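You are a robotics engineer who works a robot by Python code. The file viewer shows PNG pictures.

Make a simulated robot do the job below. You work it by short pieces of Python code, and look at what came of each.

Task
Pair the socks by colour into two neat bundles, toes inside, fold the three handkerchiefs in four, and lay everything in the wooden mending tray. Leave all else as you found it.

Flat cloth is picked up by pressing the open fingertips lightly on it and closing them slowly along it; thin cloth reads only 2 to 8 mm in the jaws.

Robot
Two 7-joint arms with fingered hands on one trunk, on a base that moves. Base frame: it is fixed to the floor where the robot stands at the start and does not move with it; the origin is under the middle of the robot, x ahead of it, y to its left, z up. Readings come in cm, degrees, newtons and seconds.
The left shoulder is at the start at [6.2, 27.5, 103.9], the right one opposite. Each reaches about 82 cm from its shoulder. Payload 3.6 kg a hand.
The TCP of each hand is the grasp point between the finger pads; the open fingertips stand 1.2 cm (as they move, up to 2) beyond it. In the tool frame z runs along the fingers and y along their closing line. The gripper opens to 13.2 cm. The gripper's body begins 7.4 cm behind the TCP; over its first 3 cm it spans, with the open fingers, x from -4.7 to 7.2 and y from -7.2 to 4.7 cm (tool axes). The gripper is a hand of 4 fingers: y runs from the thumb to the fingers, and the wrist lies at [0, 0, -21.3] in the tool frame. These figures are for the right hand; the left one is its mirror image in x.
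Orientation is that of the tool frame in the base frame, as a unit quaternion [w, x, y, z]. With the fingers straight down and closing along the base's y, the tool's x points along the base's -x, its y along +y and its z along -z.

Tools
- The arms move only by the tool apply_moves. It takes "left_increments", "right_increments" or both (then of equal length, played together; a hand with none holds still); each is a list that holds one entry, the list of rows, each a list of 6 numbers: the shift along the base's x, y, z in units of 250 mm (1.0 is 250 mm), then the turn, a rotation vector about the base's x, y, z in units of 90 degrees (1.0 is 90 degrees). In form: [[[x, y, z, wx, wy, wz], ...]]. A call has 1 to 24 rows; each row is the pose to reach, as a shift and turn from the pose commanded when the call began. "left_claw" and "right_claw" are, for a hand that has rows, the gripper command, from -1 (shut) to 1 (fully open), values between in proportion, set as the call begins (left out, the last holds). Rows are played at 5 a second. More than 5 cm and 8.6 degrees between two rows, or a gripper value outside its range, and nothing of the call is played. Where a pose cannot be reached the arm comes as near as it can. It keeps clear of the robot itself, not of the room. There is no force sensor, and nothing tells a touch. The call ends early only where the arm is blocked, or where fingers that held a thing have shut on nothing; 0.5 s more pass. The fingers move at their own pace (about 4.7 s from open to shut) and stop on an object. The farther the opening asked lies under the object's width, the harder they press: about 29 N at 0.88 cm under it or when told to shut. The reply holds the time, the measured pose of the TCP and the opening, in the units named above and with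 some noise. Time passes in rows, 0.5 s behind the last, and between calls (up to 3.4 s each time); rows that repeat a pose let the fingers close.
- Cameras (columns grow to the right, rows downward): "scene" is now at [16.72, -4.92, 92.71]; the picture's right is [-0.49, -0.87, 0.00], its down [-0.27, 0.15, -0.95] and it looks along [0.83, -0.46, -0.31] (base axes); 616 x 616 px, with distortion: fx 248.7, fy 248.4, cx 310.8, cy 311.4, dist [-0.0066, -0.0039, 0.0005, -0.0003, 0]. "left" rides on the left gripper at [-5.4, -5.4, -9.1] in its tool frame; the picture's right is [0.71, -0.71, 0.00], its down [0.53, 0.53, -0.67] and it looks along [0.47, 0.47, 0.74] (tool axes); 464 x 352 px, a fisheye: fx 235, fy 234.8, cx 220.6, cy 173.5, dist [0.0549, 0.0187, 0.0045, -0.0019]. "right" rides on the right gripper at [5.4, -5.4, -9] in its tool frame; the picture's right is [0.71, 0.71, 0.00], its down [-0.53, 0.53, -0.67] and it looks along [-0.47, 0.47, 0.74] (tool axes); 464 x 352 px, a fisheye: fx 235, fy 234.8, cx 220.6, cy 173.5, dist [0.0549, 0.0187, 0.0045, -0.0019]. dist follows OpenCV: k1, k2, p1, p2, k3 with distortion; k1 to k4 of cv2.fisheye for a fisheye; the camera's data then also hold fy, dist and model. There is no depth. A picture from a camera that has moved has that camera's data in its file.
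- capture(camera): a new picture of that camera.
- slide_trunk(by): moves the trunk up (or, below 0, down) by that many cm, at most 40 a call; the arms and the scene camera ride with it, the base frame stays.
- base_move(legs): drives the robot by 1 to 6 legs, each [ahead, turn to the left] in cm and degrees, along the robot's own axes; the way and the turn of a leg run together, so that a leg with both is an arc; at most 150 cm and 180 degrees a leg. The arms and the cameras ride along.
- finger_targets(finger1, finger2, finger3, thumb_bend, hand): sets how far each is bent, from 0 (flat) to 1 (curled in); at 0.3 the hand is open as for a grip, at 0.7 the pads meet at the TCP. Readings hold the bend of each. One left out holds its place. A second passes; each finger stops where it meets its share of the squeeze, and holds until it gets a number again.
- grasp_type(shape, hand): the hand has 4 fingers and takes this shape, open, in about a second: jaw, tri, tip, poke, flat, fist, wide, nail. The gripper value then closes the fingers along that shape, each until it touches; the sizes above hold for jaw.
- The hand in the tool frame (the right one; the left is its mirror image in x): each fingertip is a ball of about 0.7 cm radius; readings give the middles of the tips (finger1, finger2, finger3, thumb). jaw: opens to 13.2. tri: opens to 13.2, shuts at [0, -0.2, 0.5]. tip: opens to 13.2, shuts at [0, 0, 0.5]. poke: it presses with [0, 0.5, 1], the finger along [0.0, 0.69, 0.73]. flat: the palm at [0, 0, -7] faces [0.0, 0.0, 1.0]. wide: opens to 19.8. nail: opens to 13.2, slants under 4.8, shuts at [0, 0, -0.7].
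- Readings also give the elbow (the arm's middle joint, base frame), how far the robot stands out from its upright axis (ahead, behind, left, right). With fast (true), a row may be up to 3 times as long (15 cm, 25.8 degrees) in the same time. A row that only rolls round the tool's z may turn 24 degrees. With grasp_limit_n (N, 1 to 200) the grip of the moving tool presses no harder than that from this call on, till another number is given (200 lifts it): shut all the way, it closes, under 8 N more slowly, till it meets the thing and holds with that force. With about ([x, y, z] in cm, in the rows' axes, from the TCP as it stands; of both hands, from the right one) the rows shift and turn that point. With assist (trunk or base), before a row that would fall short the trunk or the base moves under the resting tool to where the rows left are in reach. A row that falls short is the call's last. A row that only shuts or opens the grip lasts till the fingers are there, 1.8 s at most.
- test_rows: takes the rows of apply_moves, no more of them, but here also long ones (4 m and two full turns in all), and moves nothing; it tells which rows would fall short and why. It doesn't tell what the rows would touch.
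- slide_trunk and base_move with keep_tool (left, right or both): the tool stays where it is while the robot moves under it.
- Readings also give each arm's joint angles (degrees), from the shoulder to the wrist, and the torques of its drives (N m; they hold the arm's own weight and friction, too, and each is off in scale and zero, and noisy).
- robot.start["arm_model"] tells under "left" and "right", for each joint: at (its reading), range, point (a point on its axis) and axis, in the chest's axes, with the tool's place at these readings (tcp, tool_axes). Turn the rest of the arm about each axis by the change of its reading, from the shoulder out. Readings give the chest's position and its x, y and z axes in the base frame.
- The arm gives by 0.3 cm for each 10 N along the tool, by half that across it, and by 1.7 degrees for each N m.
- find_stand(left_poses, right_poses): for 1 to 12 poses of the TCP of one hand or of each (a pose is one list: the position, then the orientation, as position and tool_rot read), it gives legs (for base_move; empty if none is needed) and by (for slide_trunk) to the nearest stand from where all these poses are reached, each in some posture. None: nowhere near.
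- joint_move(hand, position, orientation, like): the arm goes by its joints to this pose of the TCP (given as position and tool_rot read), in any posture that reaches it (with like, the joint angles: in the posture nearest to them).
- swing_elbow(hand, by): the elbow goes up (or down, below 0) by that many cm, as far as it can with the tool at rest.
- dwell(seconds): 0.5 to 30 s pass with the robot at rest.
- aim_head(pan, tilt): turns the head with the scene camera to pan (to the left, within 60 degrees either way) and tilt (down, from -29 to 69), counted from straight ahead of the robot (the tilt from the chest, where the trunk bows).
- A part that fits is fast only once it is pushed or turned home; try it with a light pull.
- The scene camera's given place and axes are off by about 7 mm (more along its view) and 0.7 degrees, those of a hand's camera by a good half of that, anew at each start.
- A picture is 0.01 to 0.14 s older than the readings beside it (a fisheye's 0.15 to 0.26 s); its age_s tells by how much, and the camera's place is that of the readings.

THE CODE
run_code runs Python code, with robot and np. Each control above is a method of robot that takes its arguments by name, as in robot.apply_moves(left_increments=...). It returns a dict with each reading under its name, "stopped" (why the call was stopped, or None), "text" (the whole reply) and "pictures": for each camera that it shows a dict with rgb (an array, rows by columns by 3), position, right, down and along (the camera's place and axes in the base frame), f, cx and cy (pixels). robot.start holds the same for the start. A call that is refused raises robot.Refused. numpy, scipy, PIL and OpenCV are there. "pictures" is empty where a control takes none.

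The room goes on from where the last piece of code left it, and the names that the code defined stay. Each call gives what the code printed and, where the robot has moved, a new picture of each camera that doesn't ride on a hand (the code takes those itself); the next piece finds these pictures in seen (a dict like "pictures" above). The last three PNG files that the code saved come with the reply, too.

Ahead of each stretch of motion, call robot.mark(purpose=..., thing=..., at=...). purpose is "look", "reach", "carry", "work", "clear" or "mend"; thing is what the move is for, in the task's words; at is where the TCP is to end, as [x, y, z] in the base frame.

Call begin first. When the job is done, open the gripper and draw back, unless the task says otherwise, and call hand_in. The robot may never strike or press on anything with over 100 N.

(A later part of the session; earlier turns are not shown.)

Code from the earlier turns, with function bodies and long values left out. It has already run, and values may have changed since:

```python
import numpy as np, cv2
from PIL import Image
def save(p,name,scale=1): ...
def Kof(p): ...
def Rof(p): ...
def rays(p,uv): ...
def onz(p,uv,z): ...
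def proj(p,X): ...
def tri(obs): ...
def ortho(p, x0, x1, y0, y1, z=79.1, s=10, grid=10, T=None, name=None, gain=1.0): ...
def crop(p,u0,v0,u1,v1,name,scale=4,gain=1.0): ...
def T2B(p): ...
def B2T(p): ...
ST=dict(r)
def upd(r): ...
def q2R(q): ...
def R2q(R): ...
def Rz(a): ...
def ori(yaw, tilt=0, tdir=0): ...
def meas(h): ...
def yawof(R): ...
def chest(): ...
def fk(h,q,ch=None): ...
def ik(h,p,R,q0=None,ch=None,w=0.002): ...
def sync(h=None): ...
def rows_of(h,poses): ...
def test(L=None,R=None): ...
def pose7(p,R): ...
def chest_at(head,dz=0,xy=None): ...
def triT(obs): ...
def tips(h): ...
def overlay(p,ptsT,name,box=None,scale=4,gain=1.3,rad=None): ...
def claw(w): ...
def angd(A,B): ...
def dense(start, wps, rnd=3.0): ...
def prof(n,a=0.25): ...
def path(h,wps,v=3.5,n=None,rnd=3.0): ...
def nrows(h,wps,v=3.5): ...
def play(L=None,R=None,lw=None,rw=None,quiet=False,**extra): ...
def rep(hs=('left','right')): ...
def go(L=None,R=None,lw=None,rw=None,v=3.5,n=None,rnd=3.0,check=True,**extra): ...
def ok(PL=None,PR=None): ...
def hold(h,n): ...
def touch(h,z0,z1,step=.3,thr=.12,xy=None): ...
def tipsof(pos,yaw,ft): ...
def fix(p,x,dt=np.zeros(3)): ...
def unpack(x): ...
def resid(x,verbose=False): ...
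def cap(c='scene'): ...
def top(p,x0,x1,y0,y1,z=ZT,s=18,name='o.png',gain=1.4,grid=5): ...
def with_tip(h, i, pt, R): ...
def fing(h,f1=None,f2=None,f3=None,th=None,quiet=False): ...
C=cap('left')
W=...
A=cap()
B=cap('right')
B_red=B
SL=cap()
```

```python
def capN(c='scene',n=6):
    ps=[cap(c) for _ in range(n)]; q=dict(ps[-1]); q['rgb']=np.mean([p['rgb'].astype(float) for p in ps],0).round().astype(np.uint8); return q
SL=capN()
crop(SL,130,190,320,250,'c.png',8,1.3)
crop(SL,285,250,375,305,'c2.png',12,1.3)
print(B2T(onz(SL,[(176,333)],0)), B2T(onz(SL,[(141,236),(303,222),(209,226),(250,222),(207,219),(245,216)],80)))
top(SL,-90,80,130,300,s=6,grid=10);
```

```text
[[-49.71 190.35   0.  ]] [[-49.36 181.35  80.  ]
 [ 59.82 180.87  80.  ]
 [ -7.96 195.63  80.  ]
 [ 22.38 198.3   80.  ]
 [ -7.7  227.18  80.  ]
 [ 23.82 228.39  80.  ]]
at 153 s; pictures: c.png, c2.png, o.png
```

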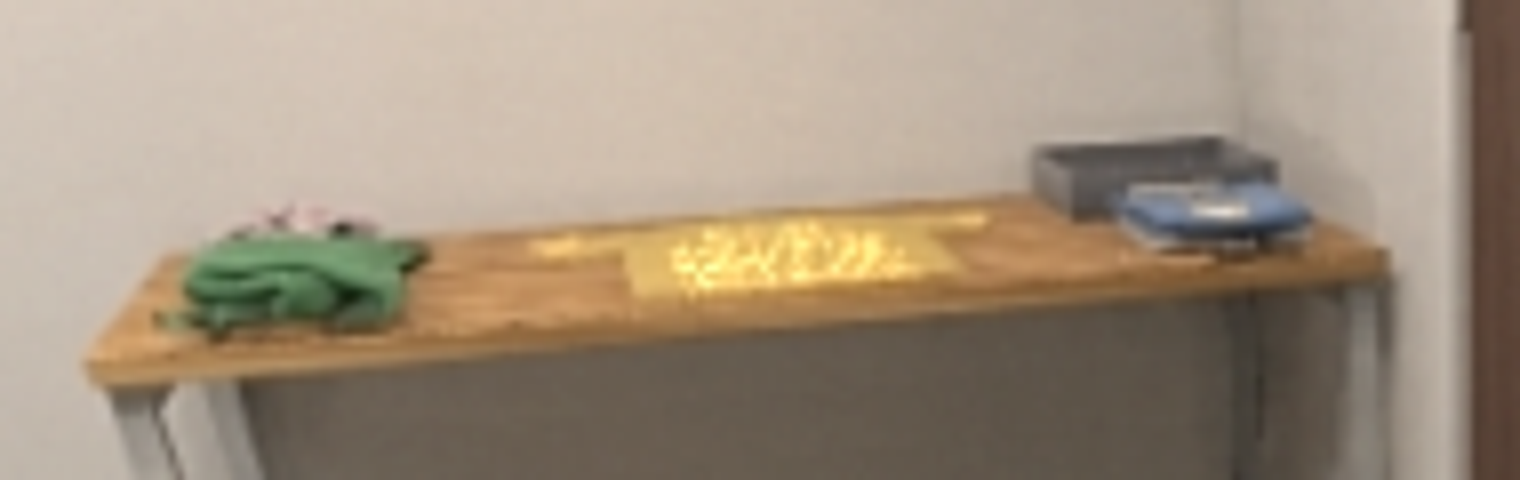

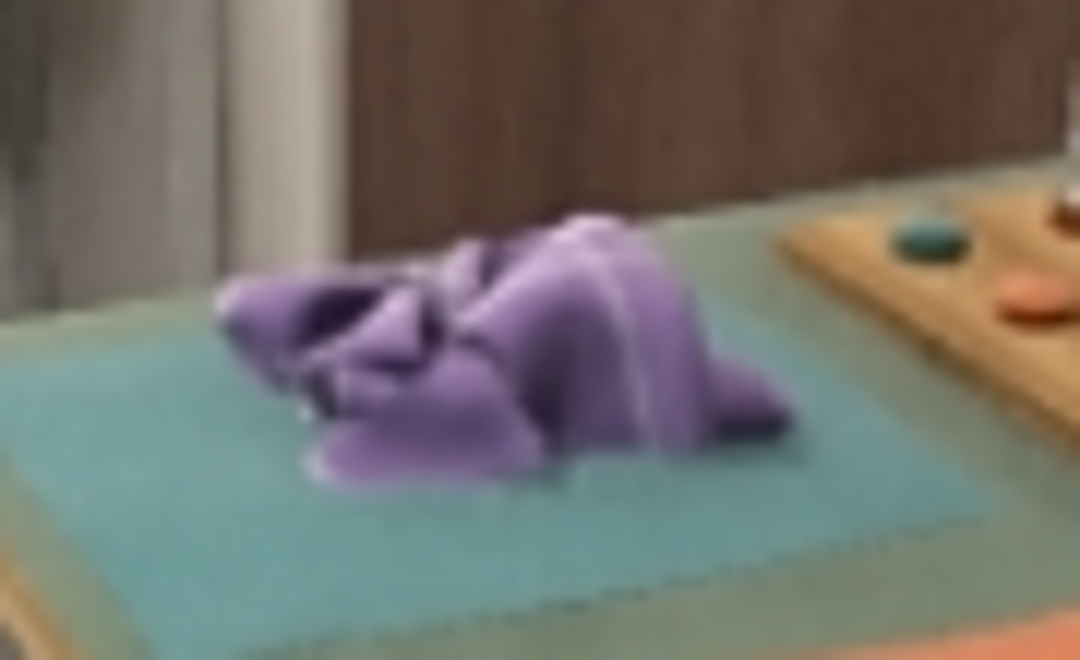

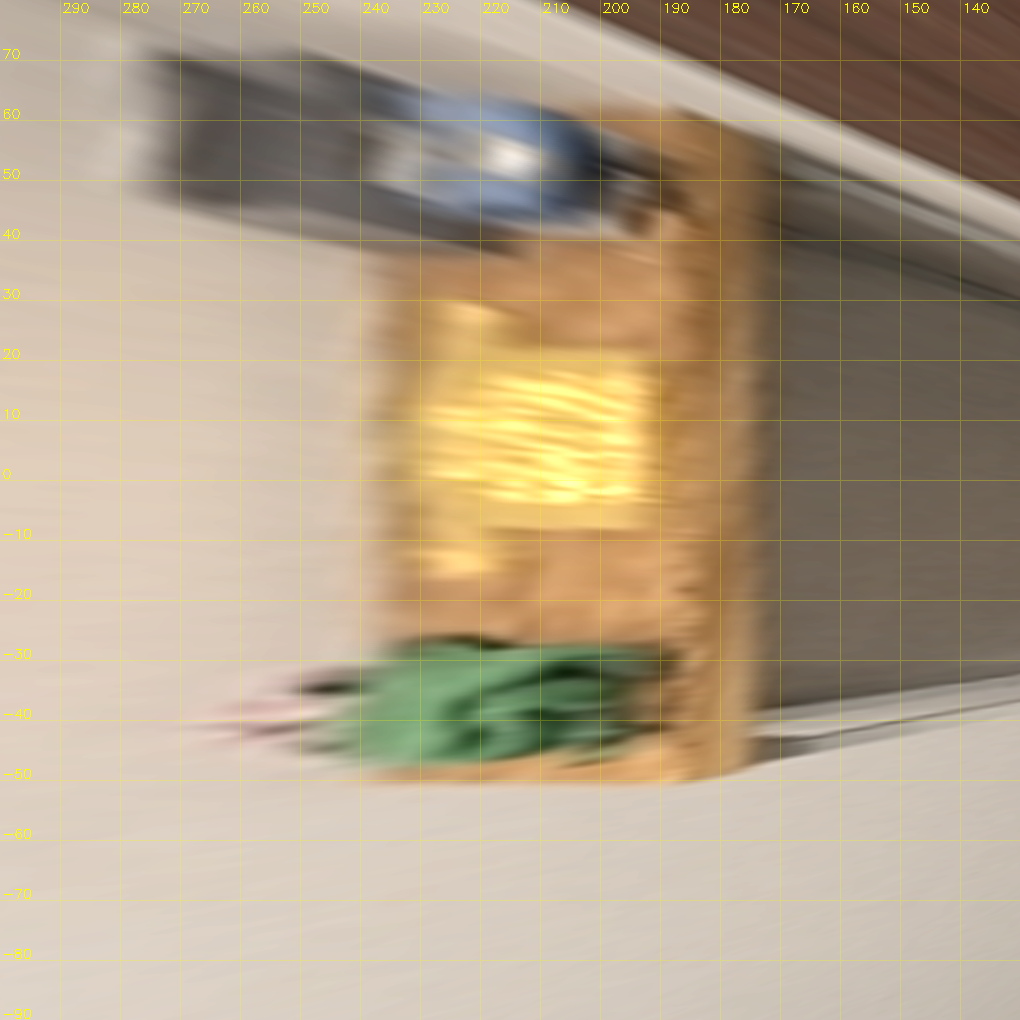

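```python
robot.mark(purpose='reach',thing='red sock bundle',at=list(T2B([17.5,-15,82])))
r=upd(robot.aim_head(pan=-45,tilt=50))
A=capN(); B=capN('right',3)
a=top(A,5,30,-25,-3,z=82.5,s=30,name=None); b=top(B,5,30,-25,-3,z=82.5,s=30,name=None); Image.fromarray(np.hstack([a,b])).save('o.png')
top(A,15,65,-90,-38,s=18,name='o2.png');
crop(A,340,160,570,280,'c.png',6,1.4)
```

```text
at 155 s; pictures: scene, o.png, o2.png, c.png
```

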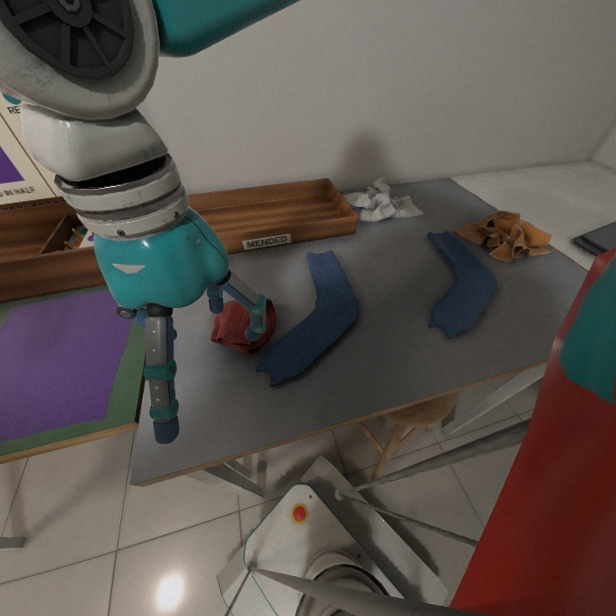

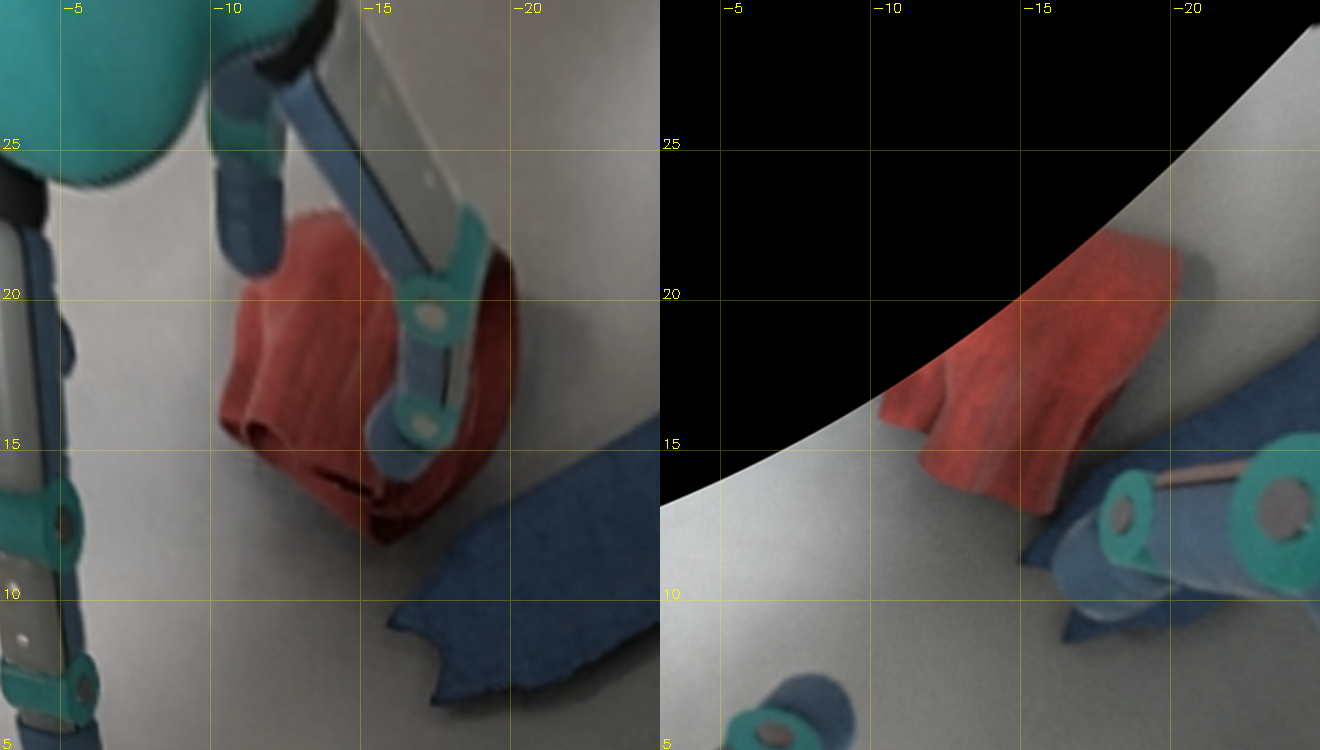

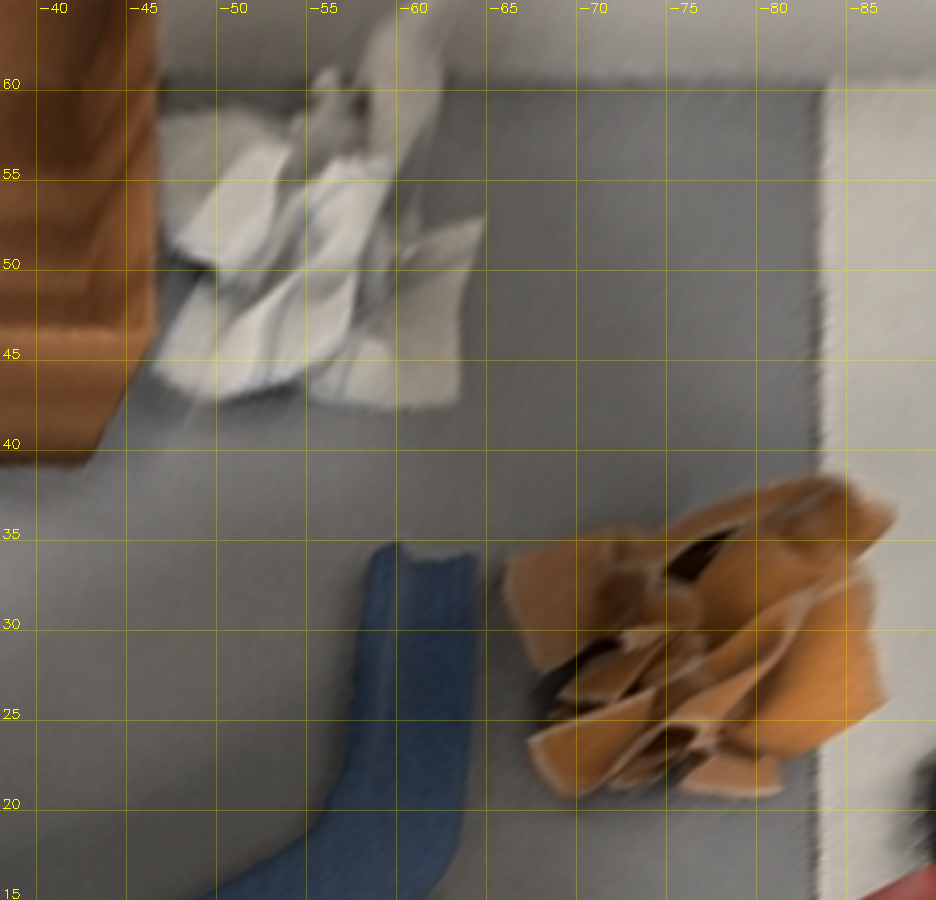

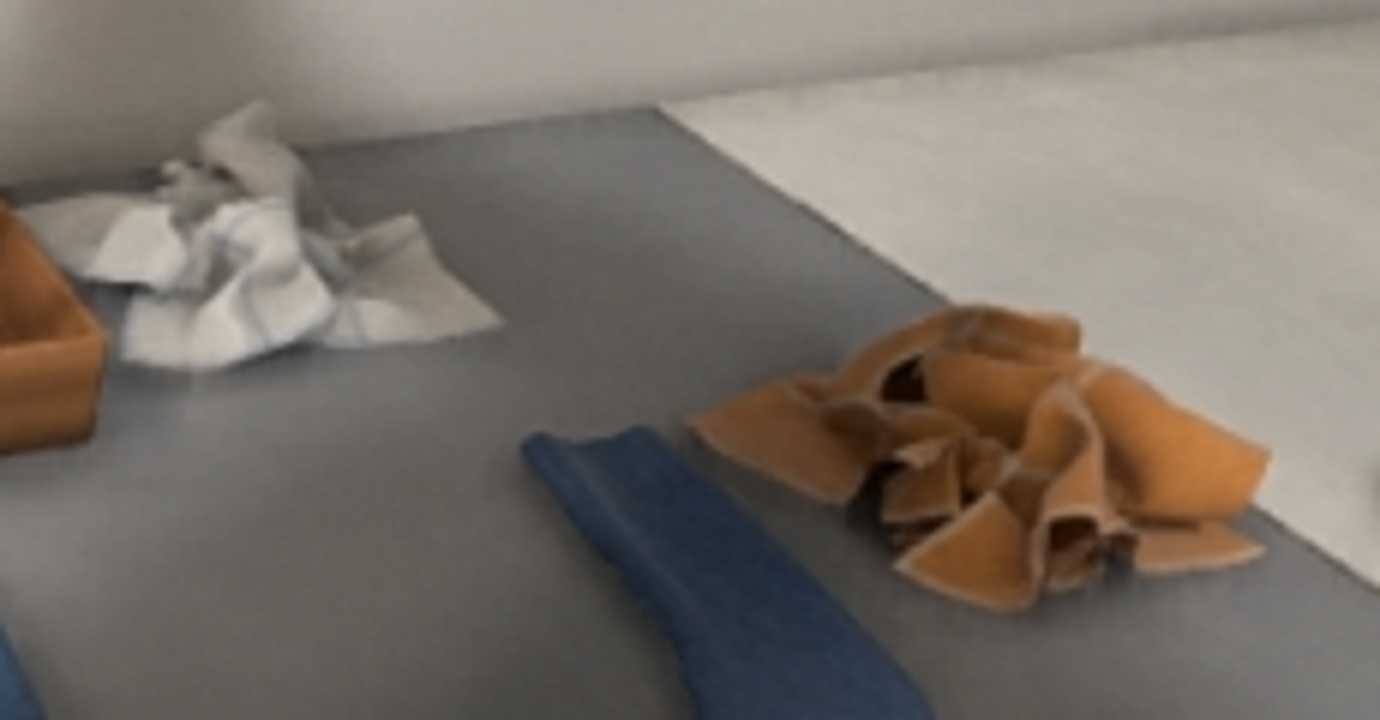

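```python
def bend(rad): return 0.3+(7.3-rad)/16.5
fing('right',bend(6.4),bend(5.9),bend(6.4),bend(6.2),quiet=True)
Rg=ori(155)
r=go(R=[((17,-14.9,90),Rg),((17.7,-15.2,87),Rg),((17.7,-15.2,81.9),Rg)],v=2.6)
B=cap('right'); overlay(B,[],'r0.png',None,2)
fing('right',bend(3.4),bend(4.0),bend(3.4),bend(4.0))
robot.mark(purpose='carry',thing='red sock bundle',at=list(T2B([53.3,-35.7,84.2])))
r=go(R=[((18,-15.5,88),Rg)],v=1.8)
A=cap(); B=cap('right'); overlay(B,[],'r.png',None,2); overlay(A,[],'c.png',(150,200,330,390),5)
```

```text
t=159.0 right p=[ 17.71 -15.22  81.93] err=[ 0.01 -0.02  0.03] aerr=0.3 yaw=155 w=7.52 bend=[0.35, 0.38, 0.35, 0.36] tips=[-0.07, 5.99, 0.57],[0.0, -6.2, 0.62]
     q=[62.1, 38.6, -91.9, 98.6, -114.4, 65.4, 43.2] tq=[10.22, 3.66, 4.81, 1.33, 0.08, 0.03, -0.03]
right [0.52, 0.5, 0.52, 0.5] [[3.64, -0.02, 0.67], [0.01, 4.02, 0.61], [-3.66, -0.03, 0.59], [-0.01, -4.0, 0.5]]
t=161.5 right p=[ 18.09 -15.5   88.11] err=[ 0.09 -0.    0.11] aerr=0.4 yaw=155 w=3.76 bend=[0.53, 0.5, 0.53, 0.5] tips=[0.01, 4.02, 0.61],[-0.05, -3.92, 0.53]
     q=[67.0, 43.8, -88.5, 106.9, -109.4, 70.3, 44.4] tq=[10.02, 3.77, 4.75, 1.04, 0.06, 0.04, -0.03]
at 162 s; pictures: scene, r0.png, r.png, c.png
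```

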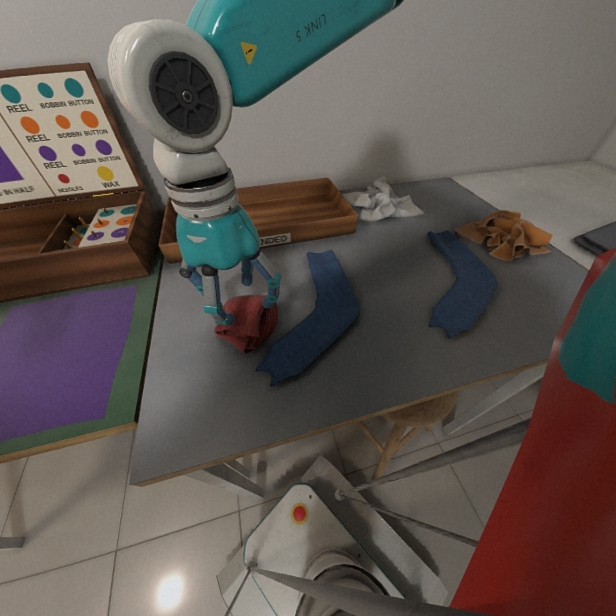

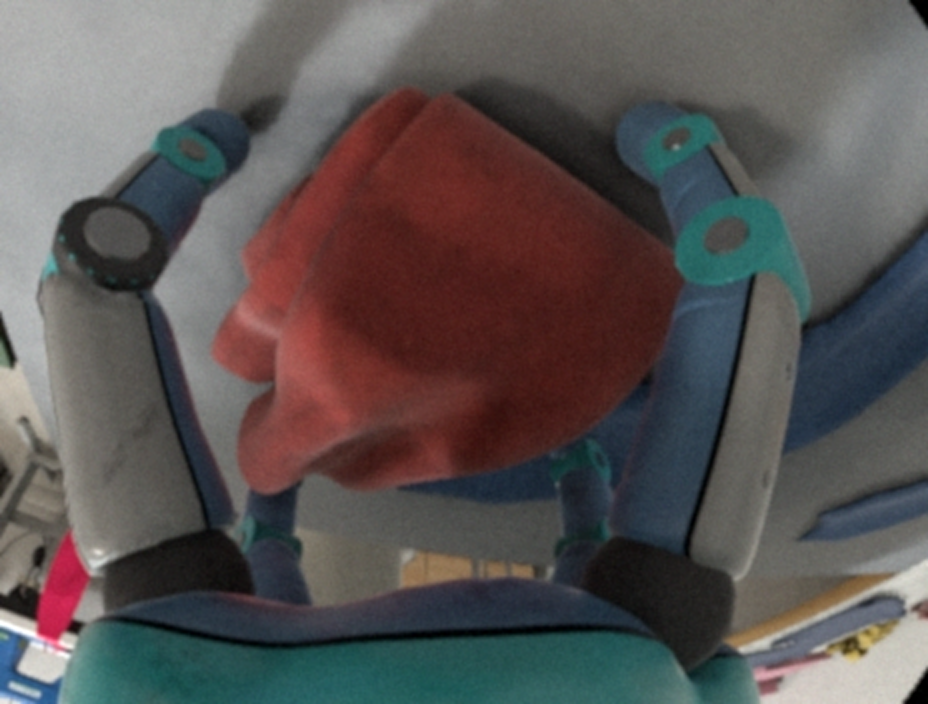

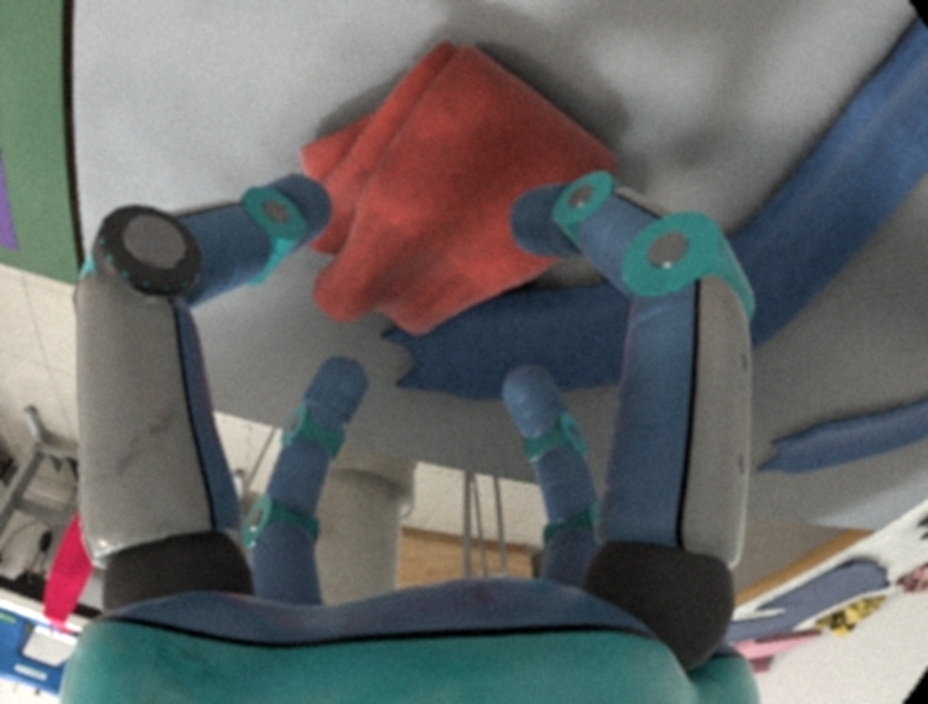

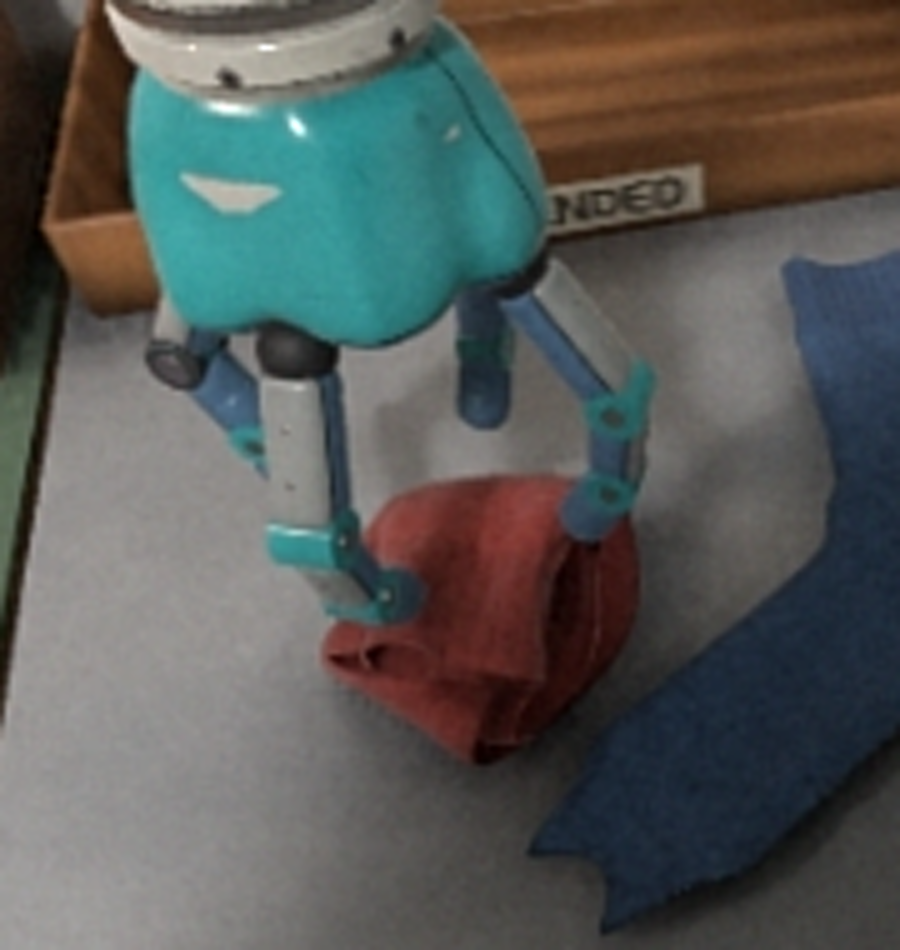

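```python
robot.mark(purpose='mend',thing='red sock bundle (grip again)',at=list(T2B([17.4,-15.1,81.3])))
fing('right',bend(6.4),bend(5.9),bend(6.6),bend(6.2),quiet=True)
r=go(R=[((17.4,-15.1,81.35),Rg)],v=2.2)
fing('right',bend(2.0),bend(2.6),bend(2.0),bend(2.6))
r=play(R=hold('right',2))
B=cap('right'); overlay(B,[],'r0.png',None,2)
robot.mark(purpose='carry',thing='red sock bundle',at=list(T2B([53.3,-35.7,84.2])))
r=go(R=[((18,-15.5,87),Rg)],v=1.6)
A=cap(); B=cap('right'); overlay(B,[],'r.png',None,2); overlay(A,[],'c.png',(150,200,330,390),5)
```

```text
t=164.9 right p=[ 17.44 -15.12  81.44] err=[ 0.04 -0.02  0.09] aerr=0.3 yaw=155 w=7.52 bend=[0.35, 0.38, 0.34, 0.36] tips=[-0.04, 5.97, 0.52],[0.07, -6.27, 0.65]
     q=[62.1, 37.9, -92.5, 98.0, -114.6, 64.9, 43.5] tq=[9.53, 3.09, 4.22, 1.71, 0.04, 0.02, 0.04]
right [0.62, 0.58, 0.64, 0.58] [[2.1, -0.02, 0.43], [-0.03, 2.75, 0.51], [-1.75, -0.02, 0.41], [0.01, -2.45, 0.51]]
t=167.1 right p=[ 17.44 -15.12  81.52] err=[ 0.04 -0.02  0.17] aerr=0.0 yaw=155 w=1.72 bend=[0.62, 0.58, 0.62, 0.58] tips=[-0.03, 2.75, 0.51],[0.0, -2.55, 0.55]
     q=[62.1, 37.9, -92.6, 98.3, -115.0, 64.9, 43.8] tq=[9.15, 3.38, 4.23, 1.25, -0.04, -0.24, 0.03]
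t=168.4 right p=[ 18.02 -15.55  87.02] err=[ 0.02 -0.05  0.02] aerr=0.2 yaw=155 w=1.8 bend=[0.62, 0.58, 0.62, 0.58] tips=[-0.03, 2.75, 0.51],[-0.02, -2.61, 0.48]
     q=[66.4, 43.1, -89.5, 105.9, -110.5, 69.3, 44.7] tq=[10.21, 3.97, 5.02, 1.24, 0.04, 0.02, 0.02]
at 169 s; pictures: scene, r0.png, r.png, c.png
```

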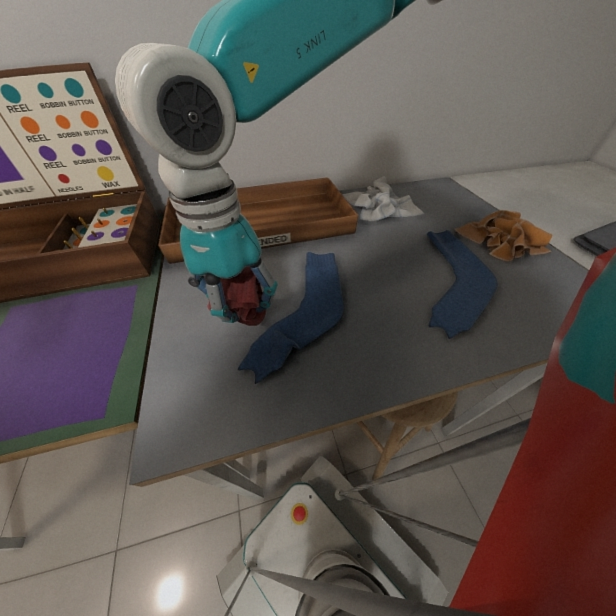

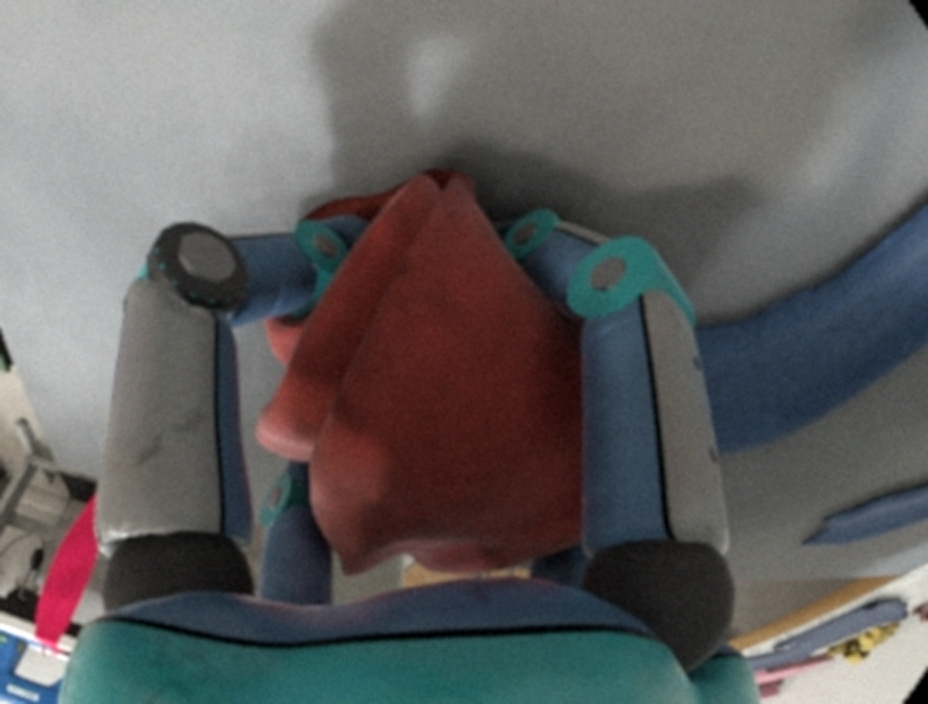

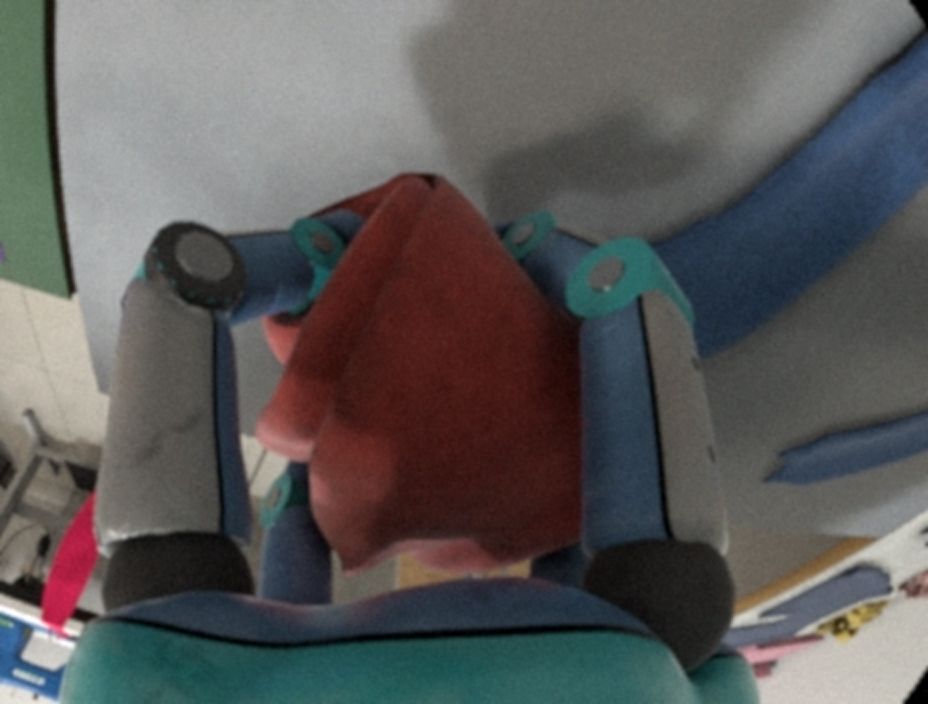

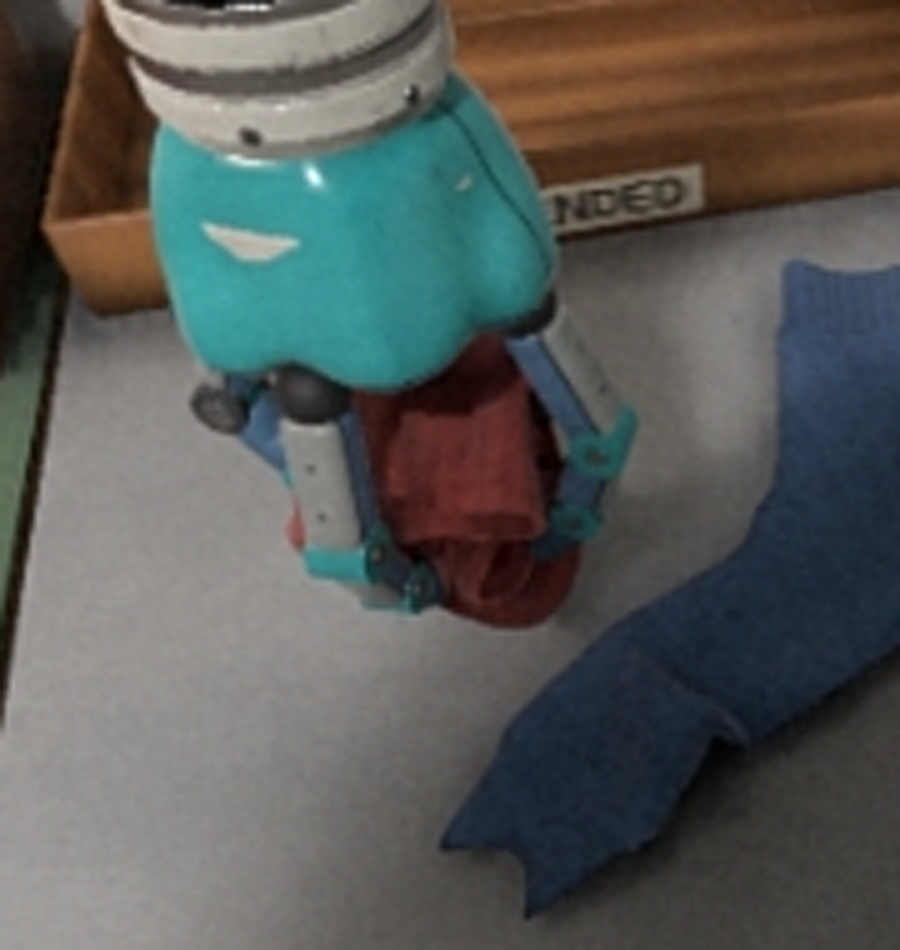

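```python
Rp=ori(90,22,5)
r=go(R=[((24,-19,92),ori(140,3,0)),((47,-33,92),ori(98,18,5)),((53.2,-35.6,89.5),Rp),((53.2,-35.6,84.4),Rp)],v=3.6)
A=cap(); B=cap('right'); overlay(B,[],'r.png',None,2); overlay(A,tips('right'),'c.png',(240,120,400,260),6,rad=.7)
```

```text
t=176.9 right p=[ 53.25 -35.59  84.39] err=[ 0.05  0.01 -0.01] aerr=0.2 yaw=90 w=1.8 bend=[0.62, 0.58, 0.62, 0.58] tips=[-0.03, 2.75, 0.51],[-0.02, -2.61, 0.48]
     q=[54.9, 53.5, -77.8, 51.3, -104.5, 43.9, 46.8] tq=[10.75, 7.42, 3.66, -0.29, -0.13, -0.35, 0.06]
at 178 s; pictures: scene, r.png, c.png
```

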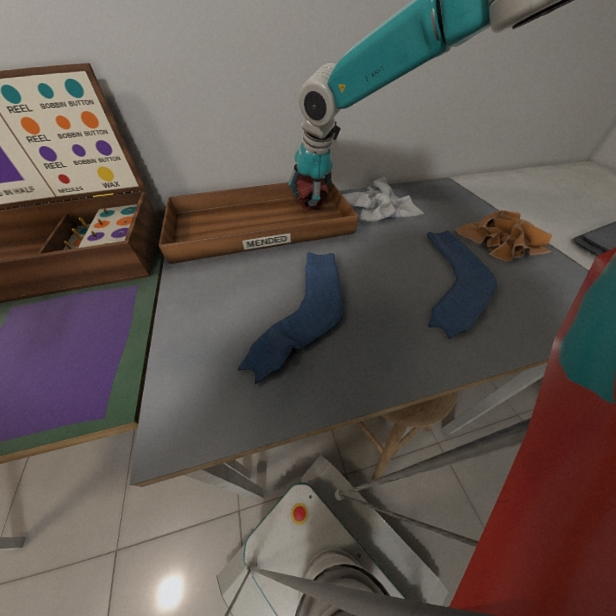

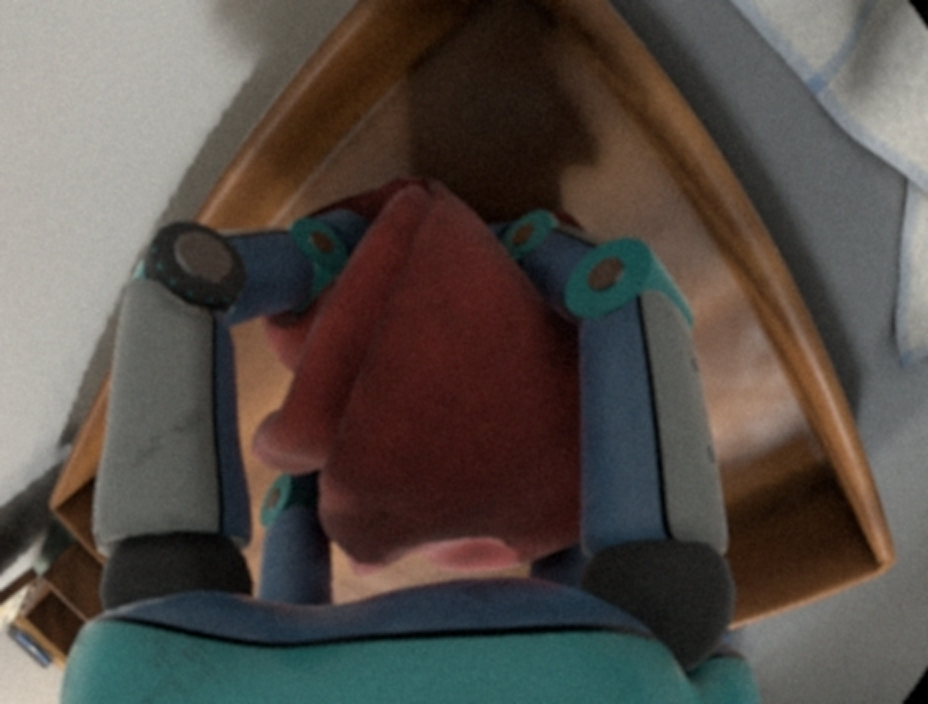

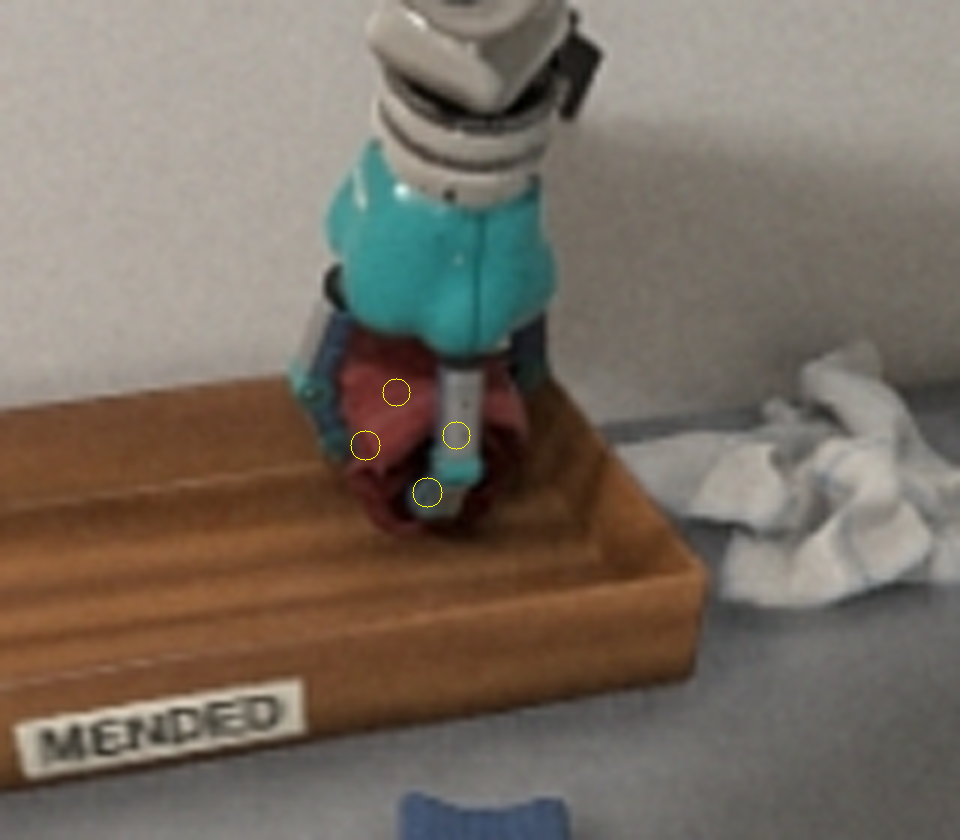

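```python
r=go(R=[((53.3,-35.6,83.7),Rp)],n=2)
robot.mark(purpose='clear',thing='red sock bundle',at=list(T2B([49,-37,93])))
fing('right',bend(5.3),bend(4.6),bend(5.8),bend(4.3))
r=go(R=[((51.3,-35.8,88.5),Rp),((49,-37,93),ori(90,15,0))],v=2.0)
A=capN(n=3); B=capN('right',3); overlay(B,[],'r.png',None,2); overlay(A,[],'c.png',(240,120,400,260),6)
```

```text
t=178.9 right p=[ 53.39 -35.61  83.77] err=[ 0.09 -0.01  0.07] aerr=0.1 yaw=90 w=1.8 bend=[0.62, 0.58, 0.62, 0.58] tips=[-0.03, 2.75, 0.51],[-0.02, -2.61, 0.48]
     q=[54.5, 52.3, -77.6, 49.2, -103.9, 43.3, 45.5] tq=[10.71, 7.19, 3.92, -0.49, -0.06, -0.33, -0.01]
right [0.43, 0.46, 0.4, 0.48] [[5.21, 0.01, 0.51], [0.09, 4.62, 0.46], [-5.63, -0.05, 0.55], [0.02, -4.29, 0.5]]
t=182.3 right p=[ 49.02 -37.02  93.03] err=[ 0.02 -0.02  0.03] aerr=0.2 yaw=90 w=5.28 bend=[0.42, 0.46, 0.39, 0.48] tips=[0.09, 4.62, 0.46],[0.02, -4.29, 0.5]
     q=[61.2, 68.0, -78.8, 73.0, -99.7, 58.2, 52.1] tq=[10.53, 7.37, 4.85, -0.2, -0.07, -0.07, 0.07]
at 182 s; pictures: scene, r.png, c.png
```

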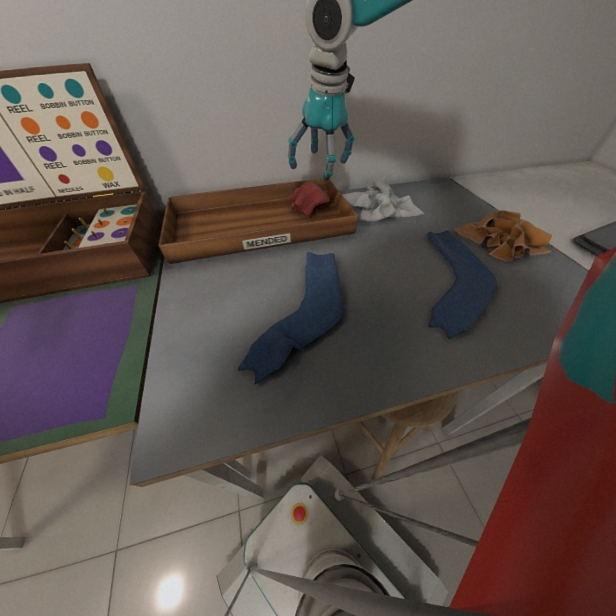

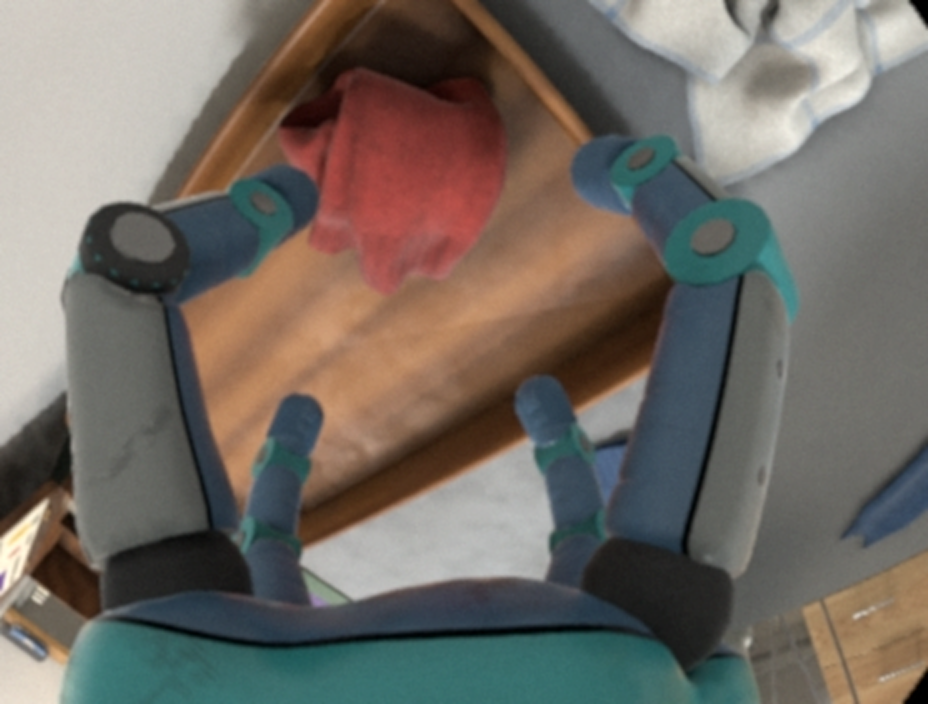

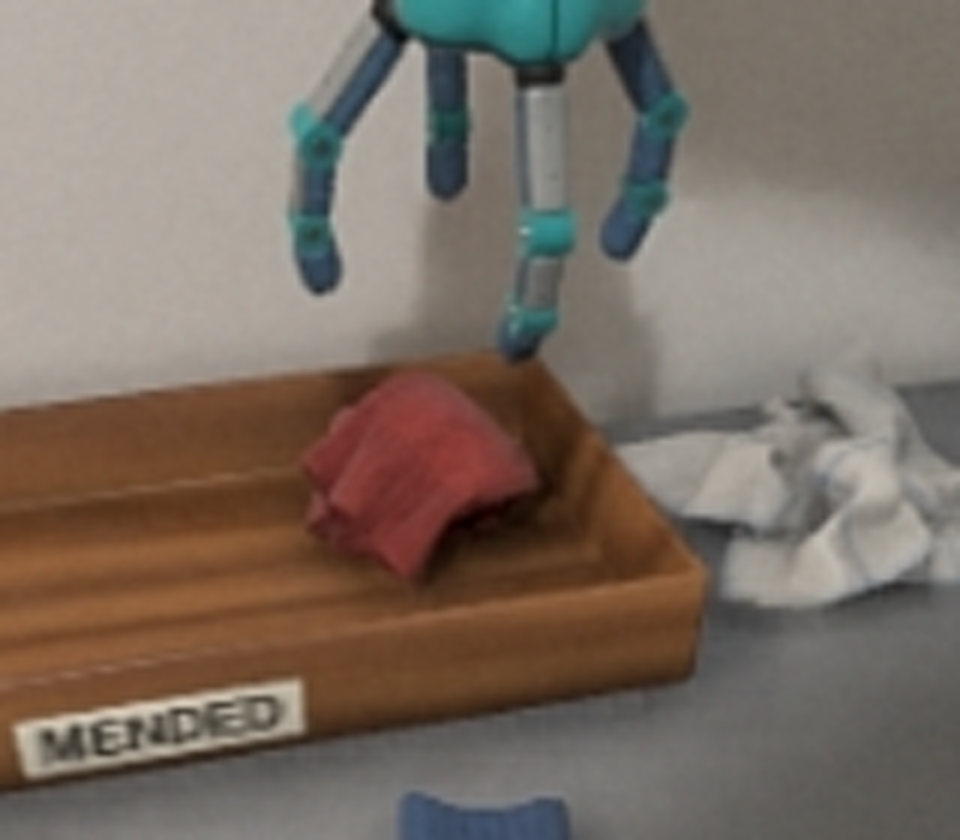

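```python
top(A,0,42,-72,-8,z=80.5,s=19);
```

```text
at 182 s; pictures: o.png
```

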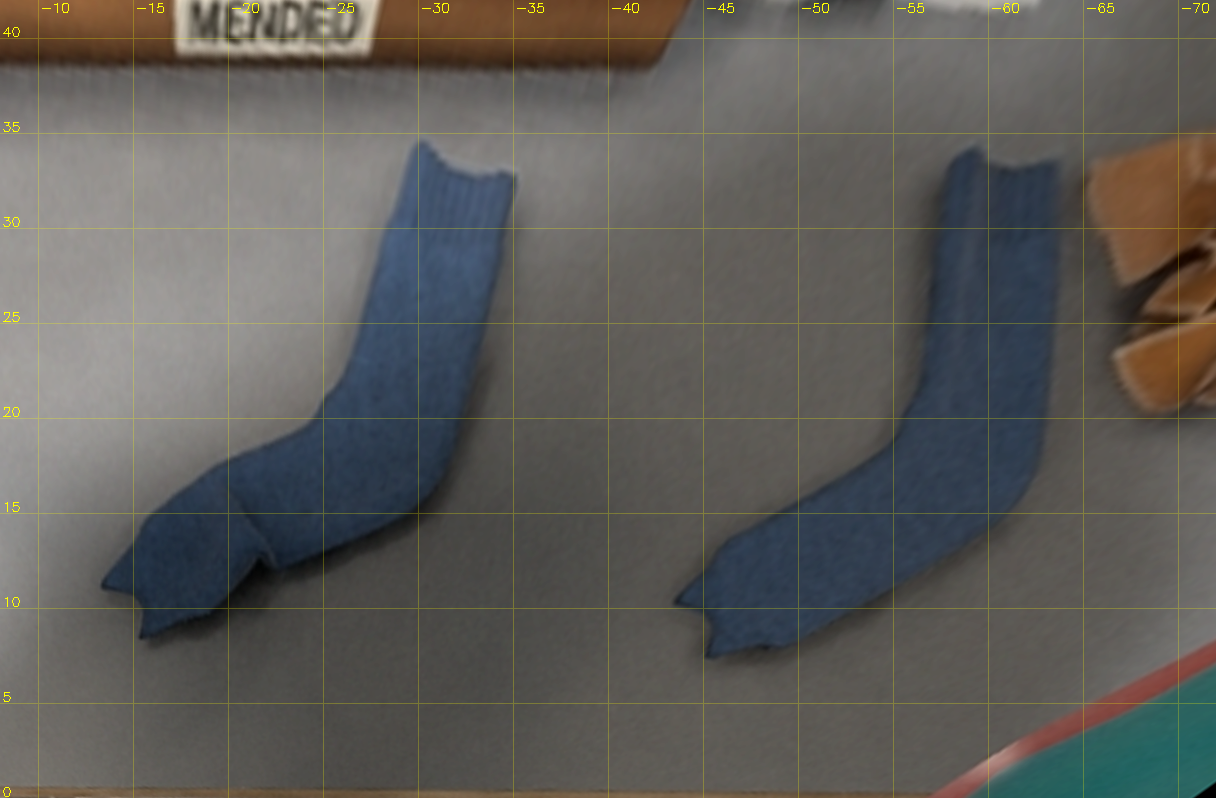

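```python
robot.mark(purpose='reach',thing='blue sock (toe)',at=list(T2B([10.4,-47,81.2])))
Rg=ori(122,2,-58)
W=[((30,-42,93),ori(105,5,0)),((12,-46.6,90),Rg),((10.4,-47,86),Rg)]
r=go(R=W,v=4.2)
fing('right',0.03,bend(4.6),0.03,bend(4.6),quiet=True)
r=go(R=[((10.4,-47,81.25),Rg)],v=2.0)
B=cap('right'); overlay(B,[],'r0.png',None,2)
robot.mark(purpose='carry',thing='blue sock onto its mate',at=list(T2B([11.3,-17,82.5])))
fing('right',f2=0.76,th=0.74)
r=play(R=hold('right',3))
r=go(R=[((11.5,-48.5,88),Rg)],v=2)
A=cap(); B=cap('right'); overlay(B,[],'r.png',None,2)
```

```text
t=185.4 right p=[ 10.44 -47.05  85.98] err=[ 0.04 -0.05 -0.02] aerr=0.2 yaw=122 w=5.28 bend=[0.42, 0.46, 0.39, 0.48] tips=[0.09, 4.62, 0.46],[0.02, -4.29, 0.5]
     q=[33.6, 92.7, -93.6, 140.6, -143.9, 53.4, 73.4] tq=[3.28, 7.88, 2.25, 2.52, 0.09, -0.07, 0.01]
t=187.8 right p=[ 10.45 -47.08  81.36] err=[ 0.05 -0.08  0.11] aerr=0.1 yaw=122 w=9.44 bend=[0.03, 0.46, 0.05, 0.46] tips=[0.09, 4.62, 0.46],[0.01, -4.54, 0.5]
     q=[29.4, 85.5, -93.5, 132.7, -148.3, 51.6, 75.1] tq=[3.32, 7.36, 2.12, 2.06, 0.06, 0.04, -0.01]
right [0.03, 0.63, 0.05, 0.75] [[9.73, -0.08, -1.14], [-0.04, 1.69, 0.58], [-9.72, 0.0, -1.16], [0.04, 0.4, -0.13]]
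t=190.0 right p=[ 10.46 -47.01  81.36] err=[ 0.06 -0.01  0.11] aerr=0.1 yaw=122 w=8.36 bend=[0.03, 0.67, 0.05, 0.73] tips=[-0.03, 1.18, 0.53],[0.03, -0.15, 0.35]
     q=[29.4, 85.4, -93.4, 132.7, -148.3, 51.7, 75.1] tq=[3.13, 7.99, 2.19, 2.36, 0.02, 0.03, 0.03]
t=191.5 right p=[ 11.61 -48.48  88.07] err=[0.11 0.02 0.07] aerr=0.2 yaw=122 w=8.36 bend=[0.03, 0.67, 0.05, 0.73] tips=[0.01, 1.11, 0.54],[0.03, -0.15, 0.35]
     q=[33.7, 98.8, -91.1, 141.7, -138.4, 50.5, 67.6] tq=[2.9, 7.16, 2.35, 1.82, 0.0, 0.09, 0.04]
at 192 s; pictures: scene, r0.png, r.png
```

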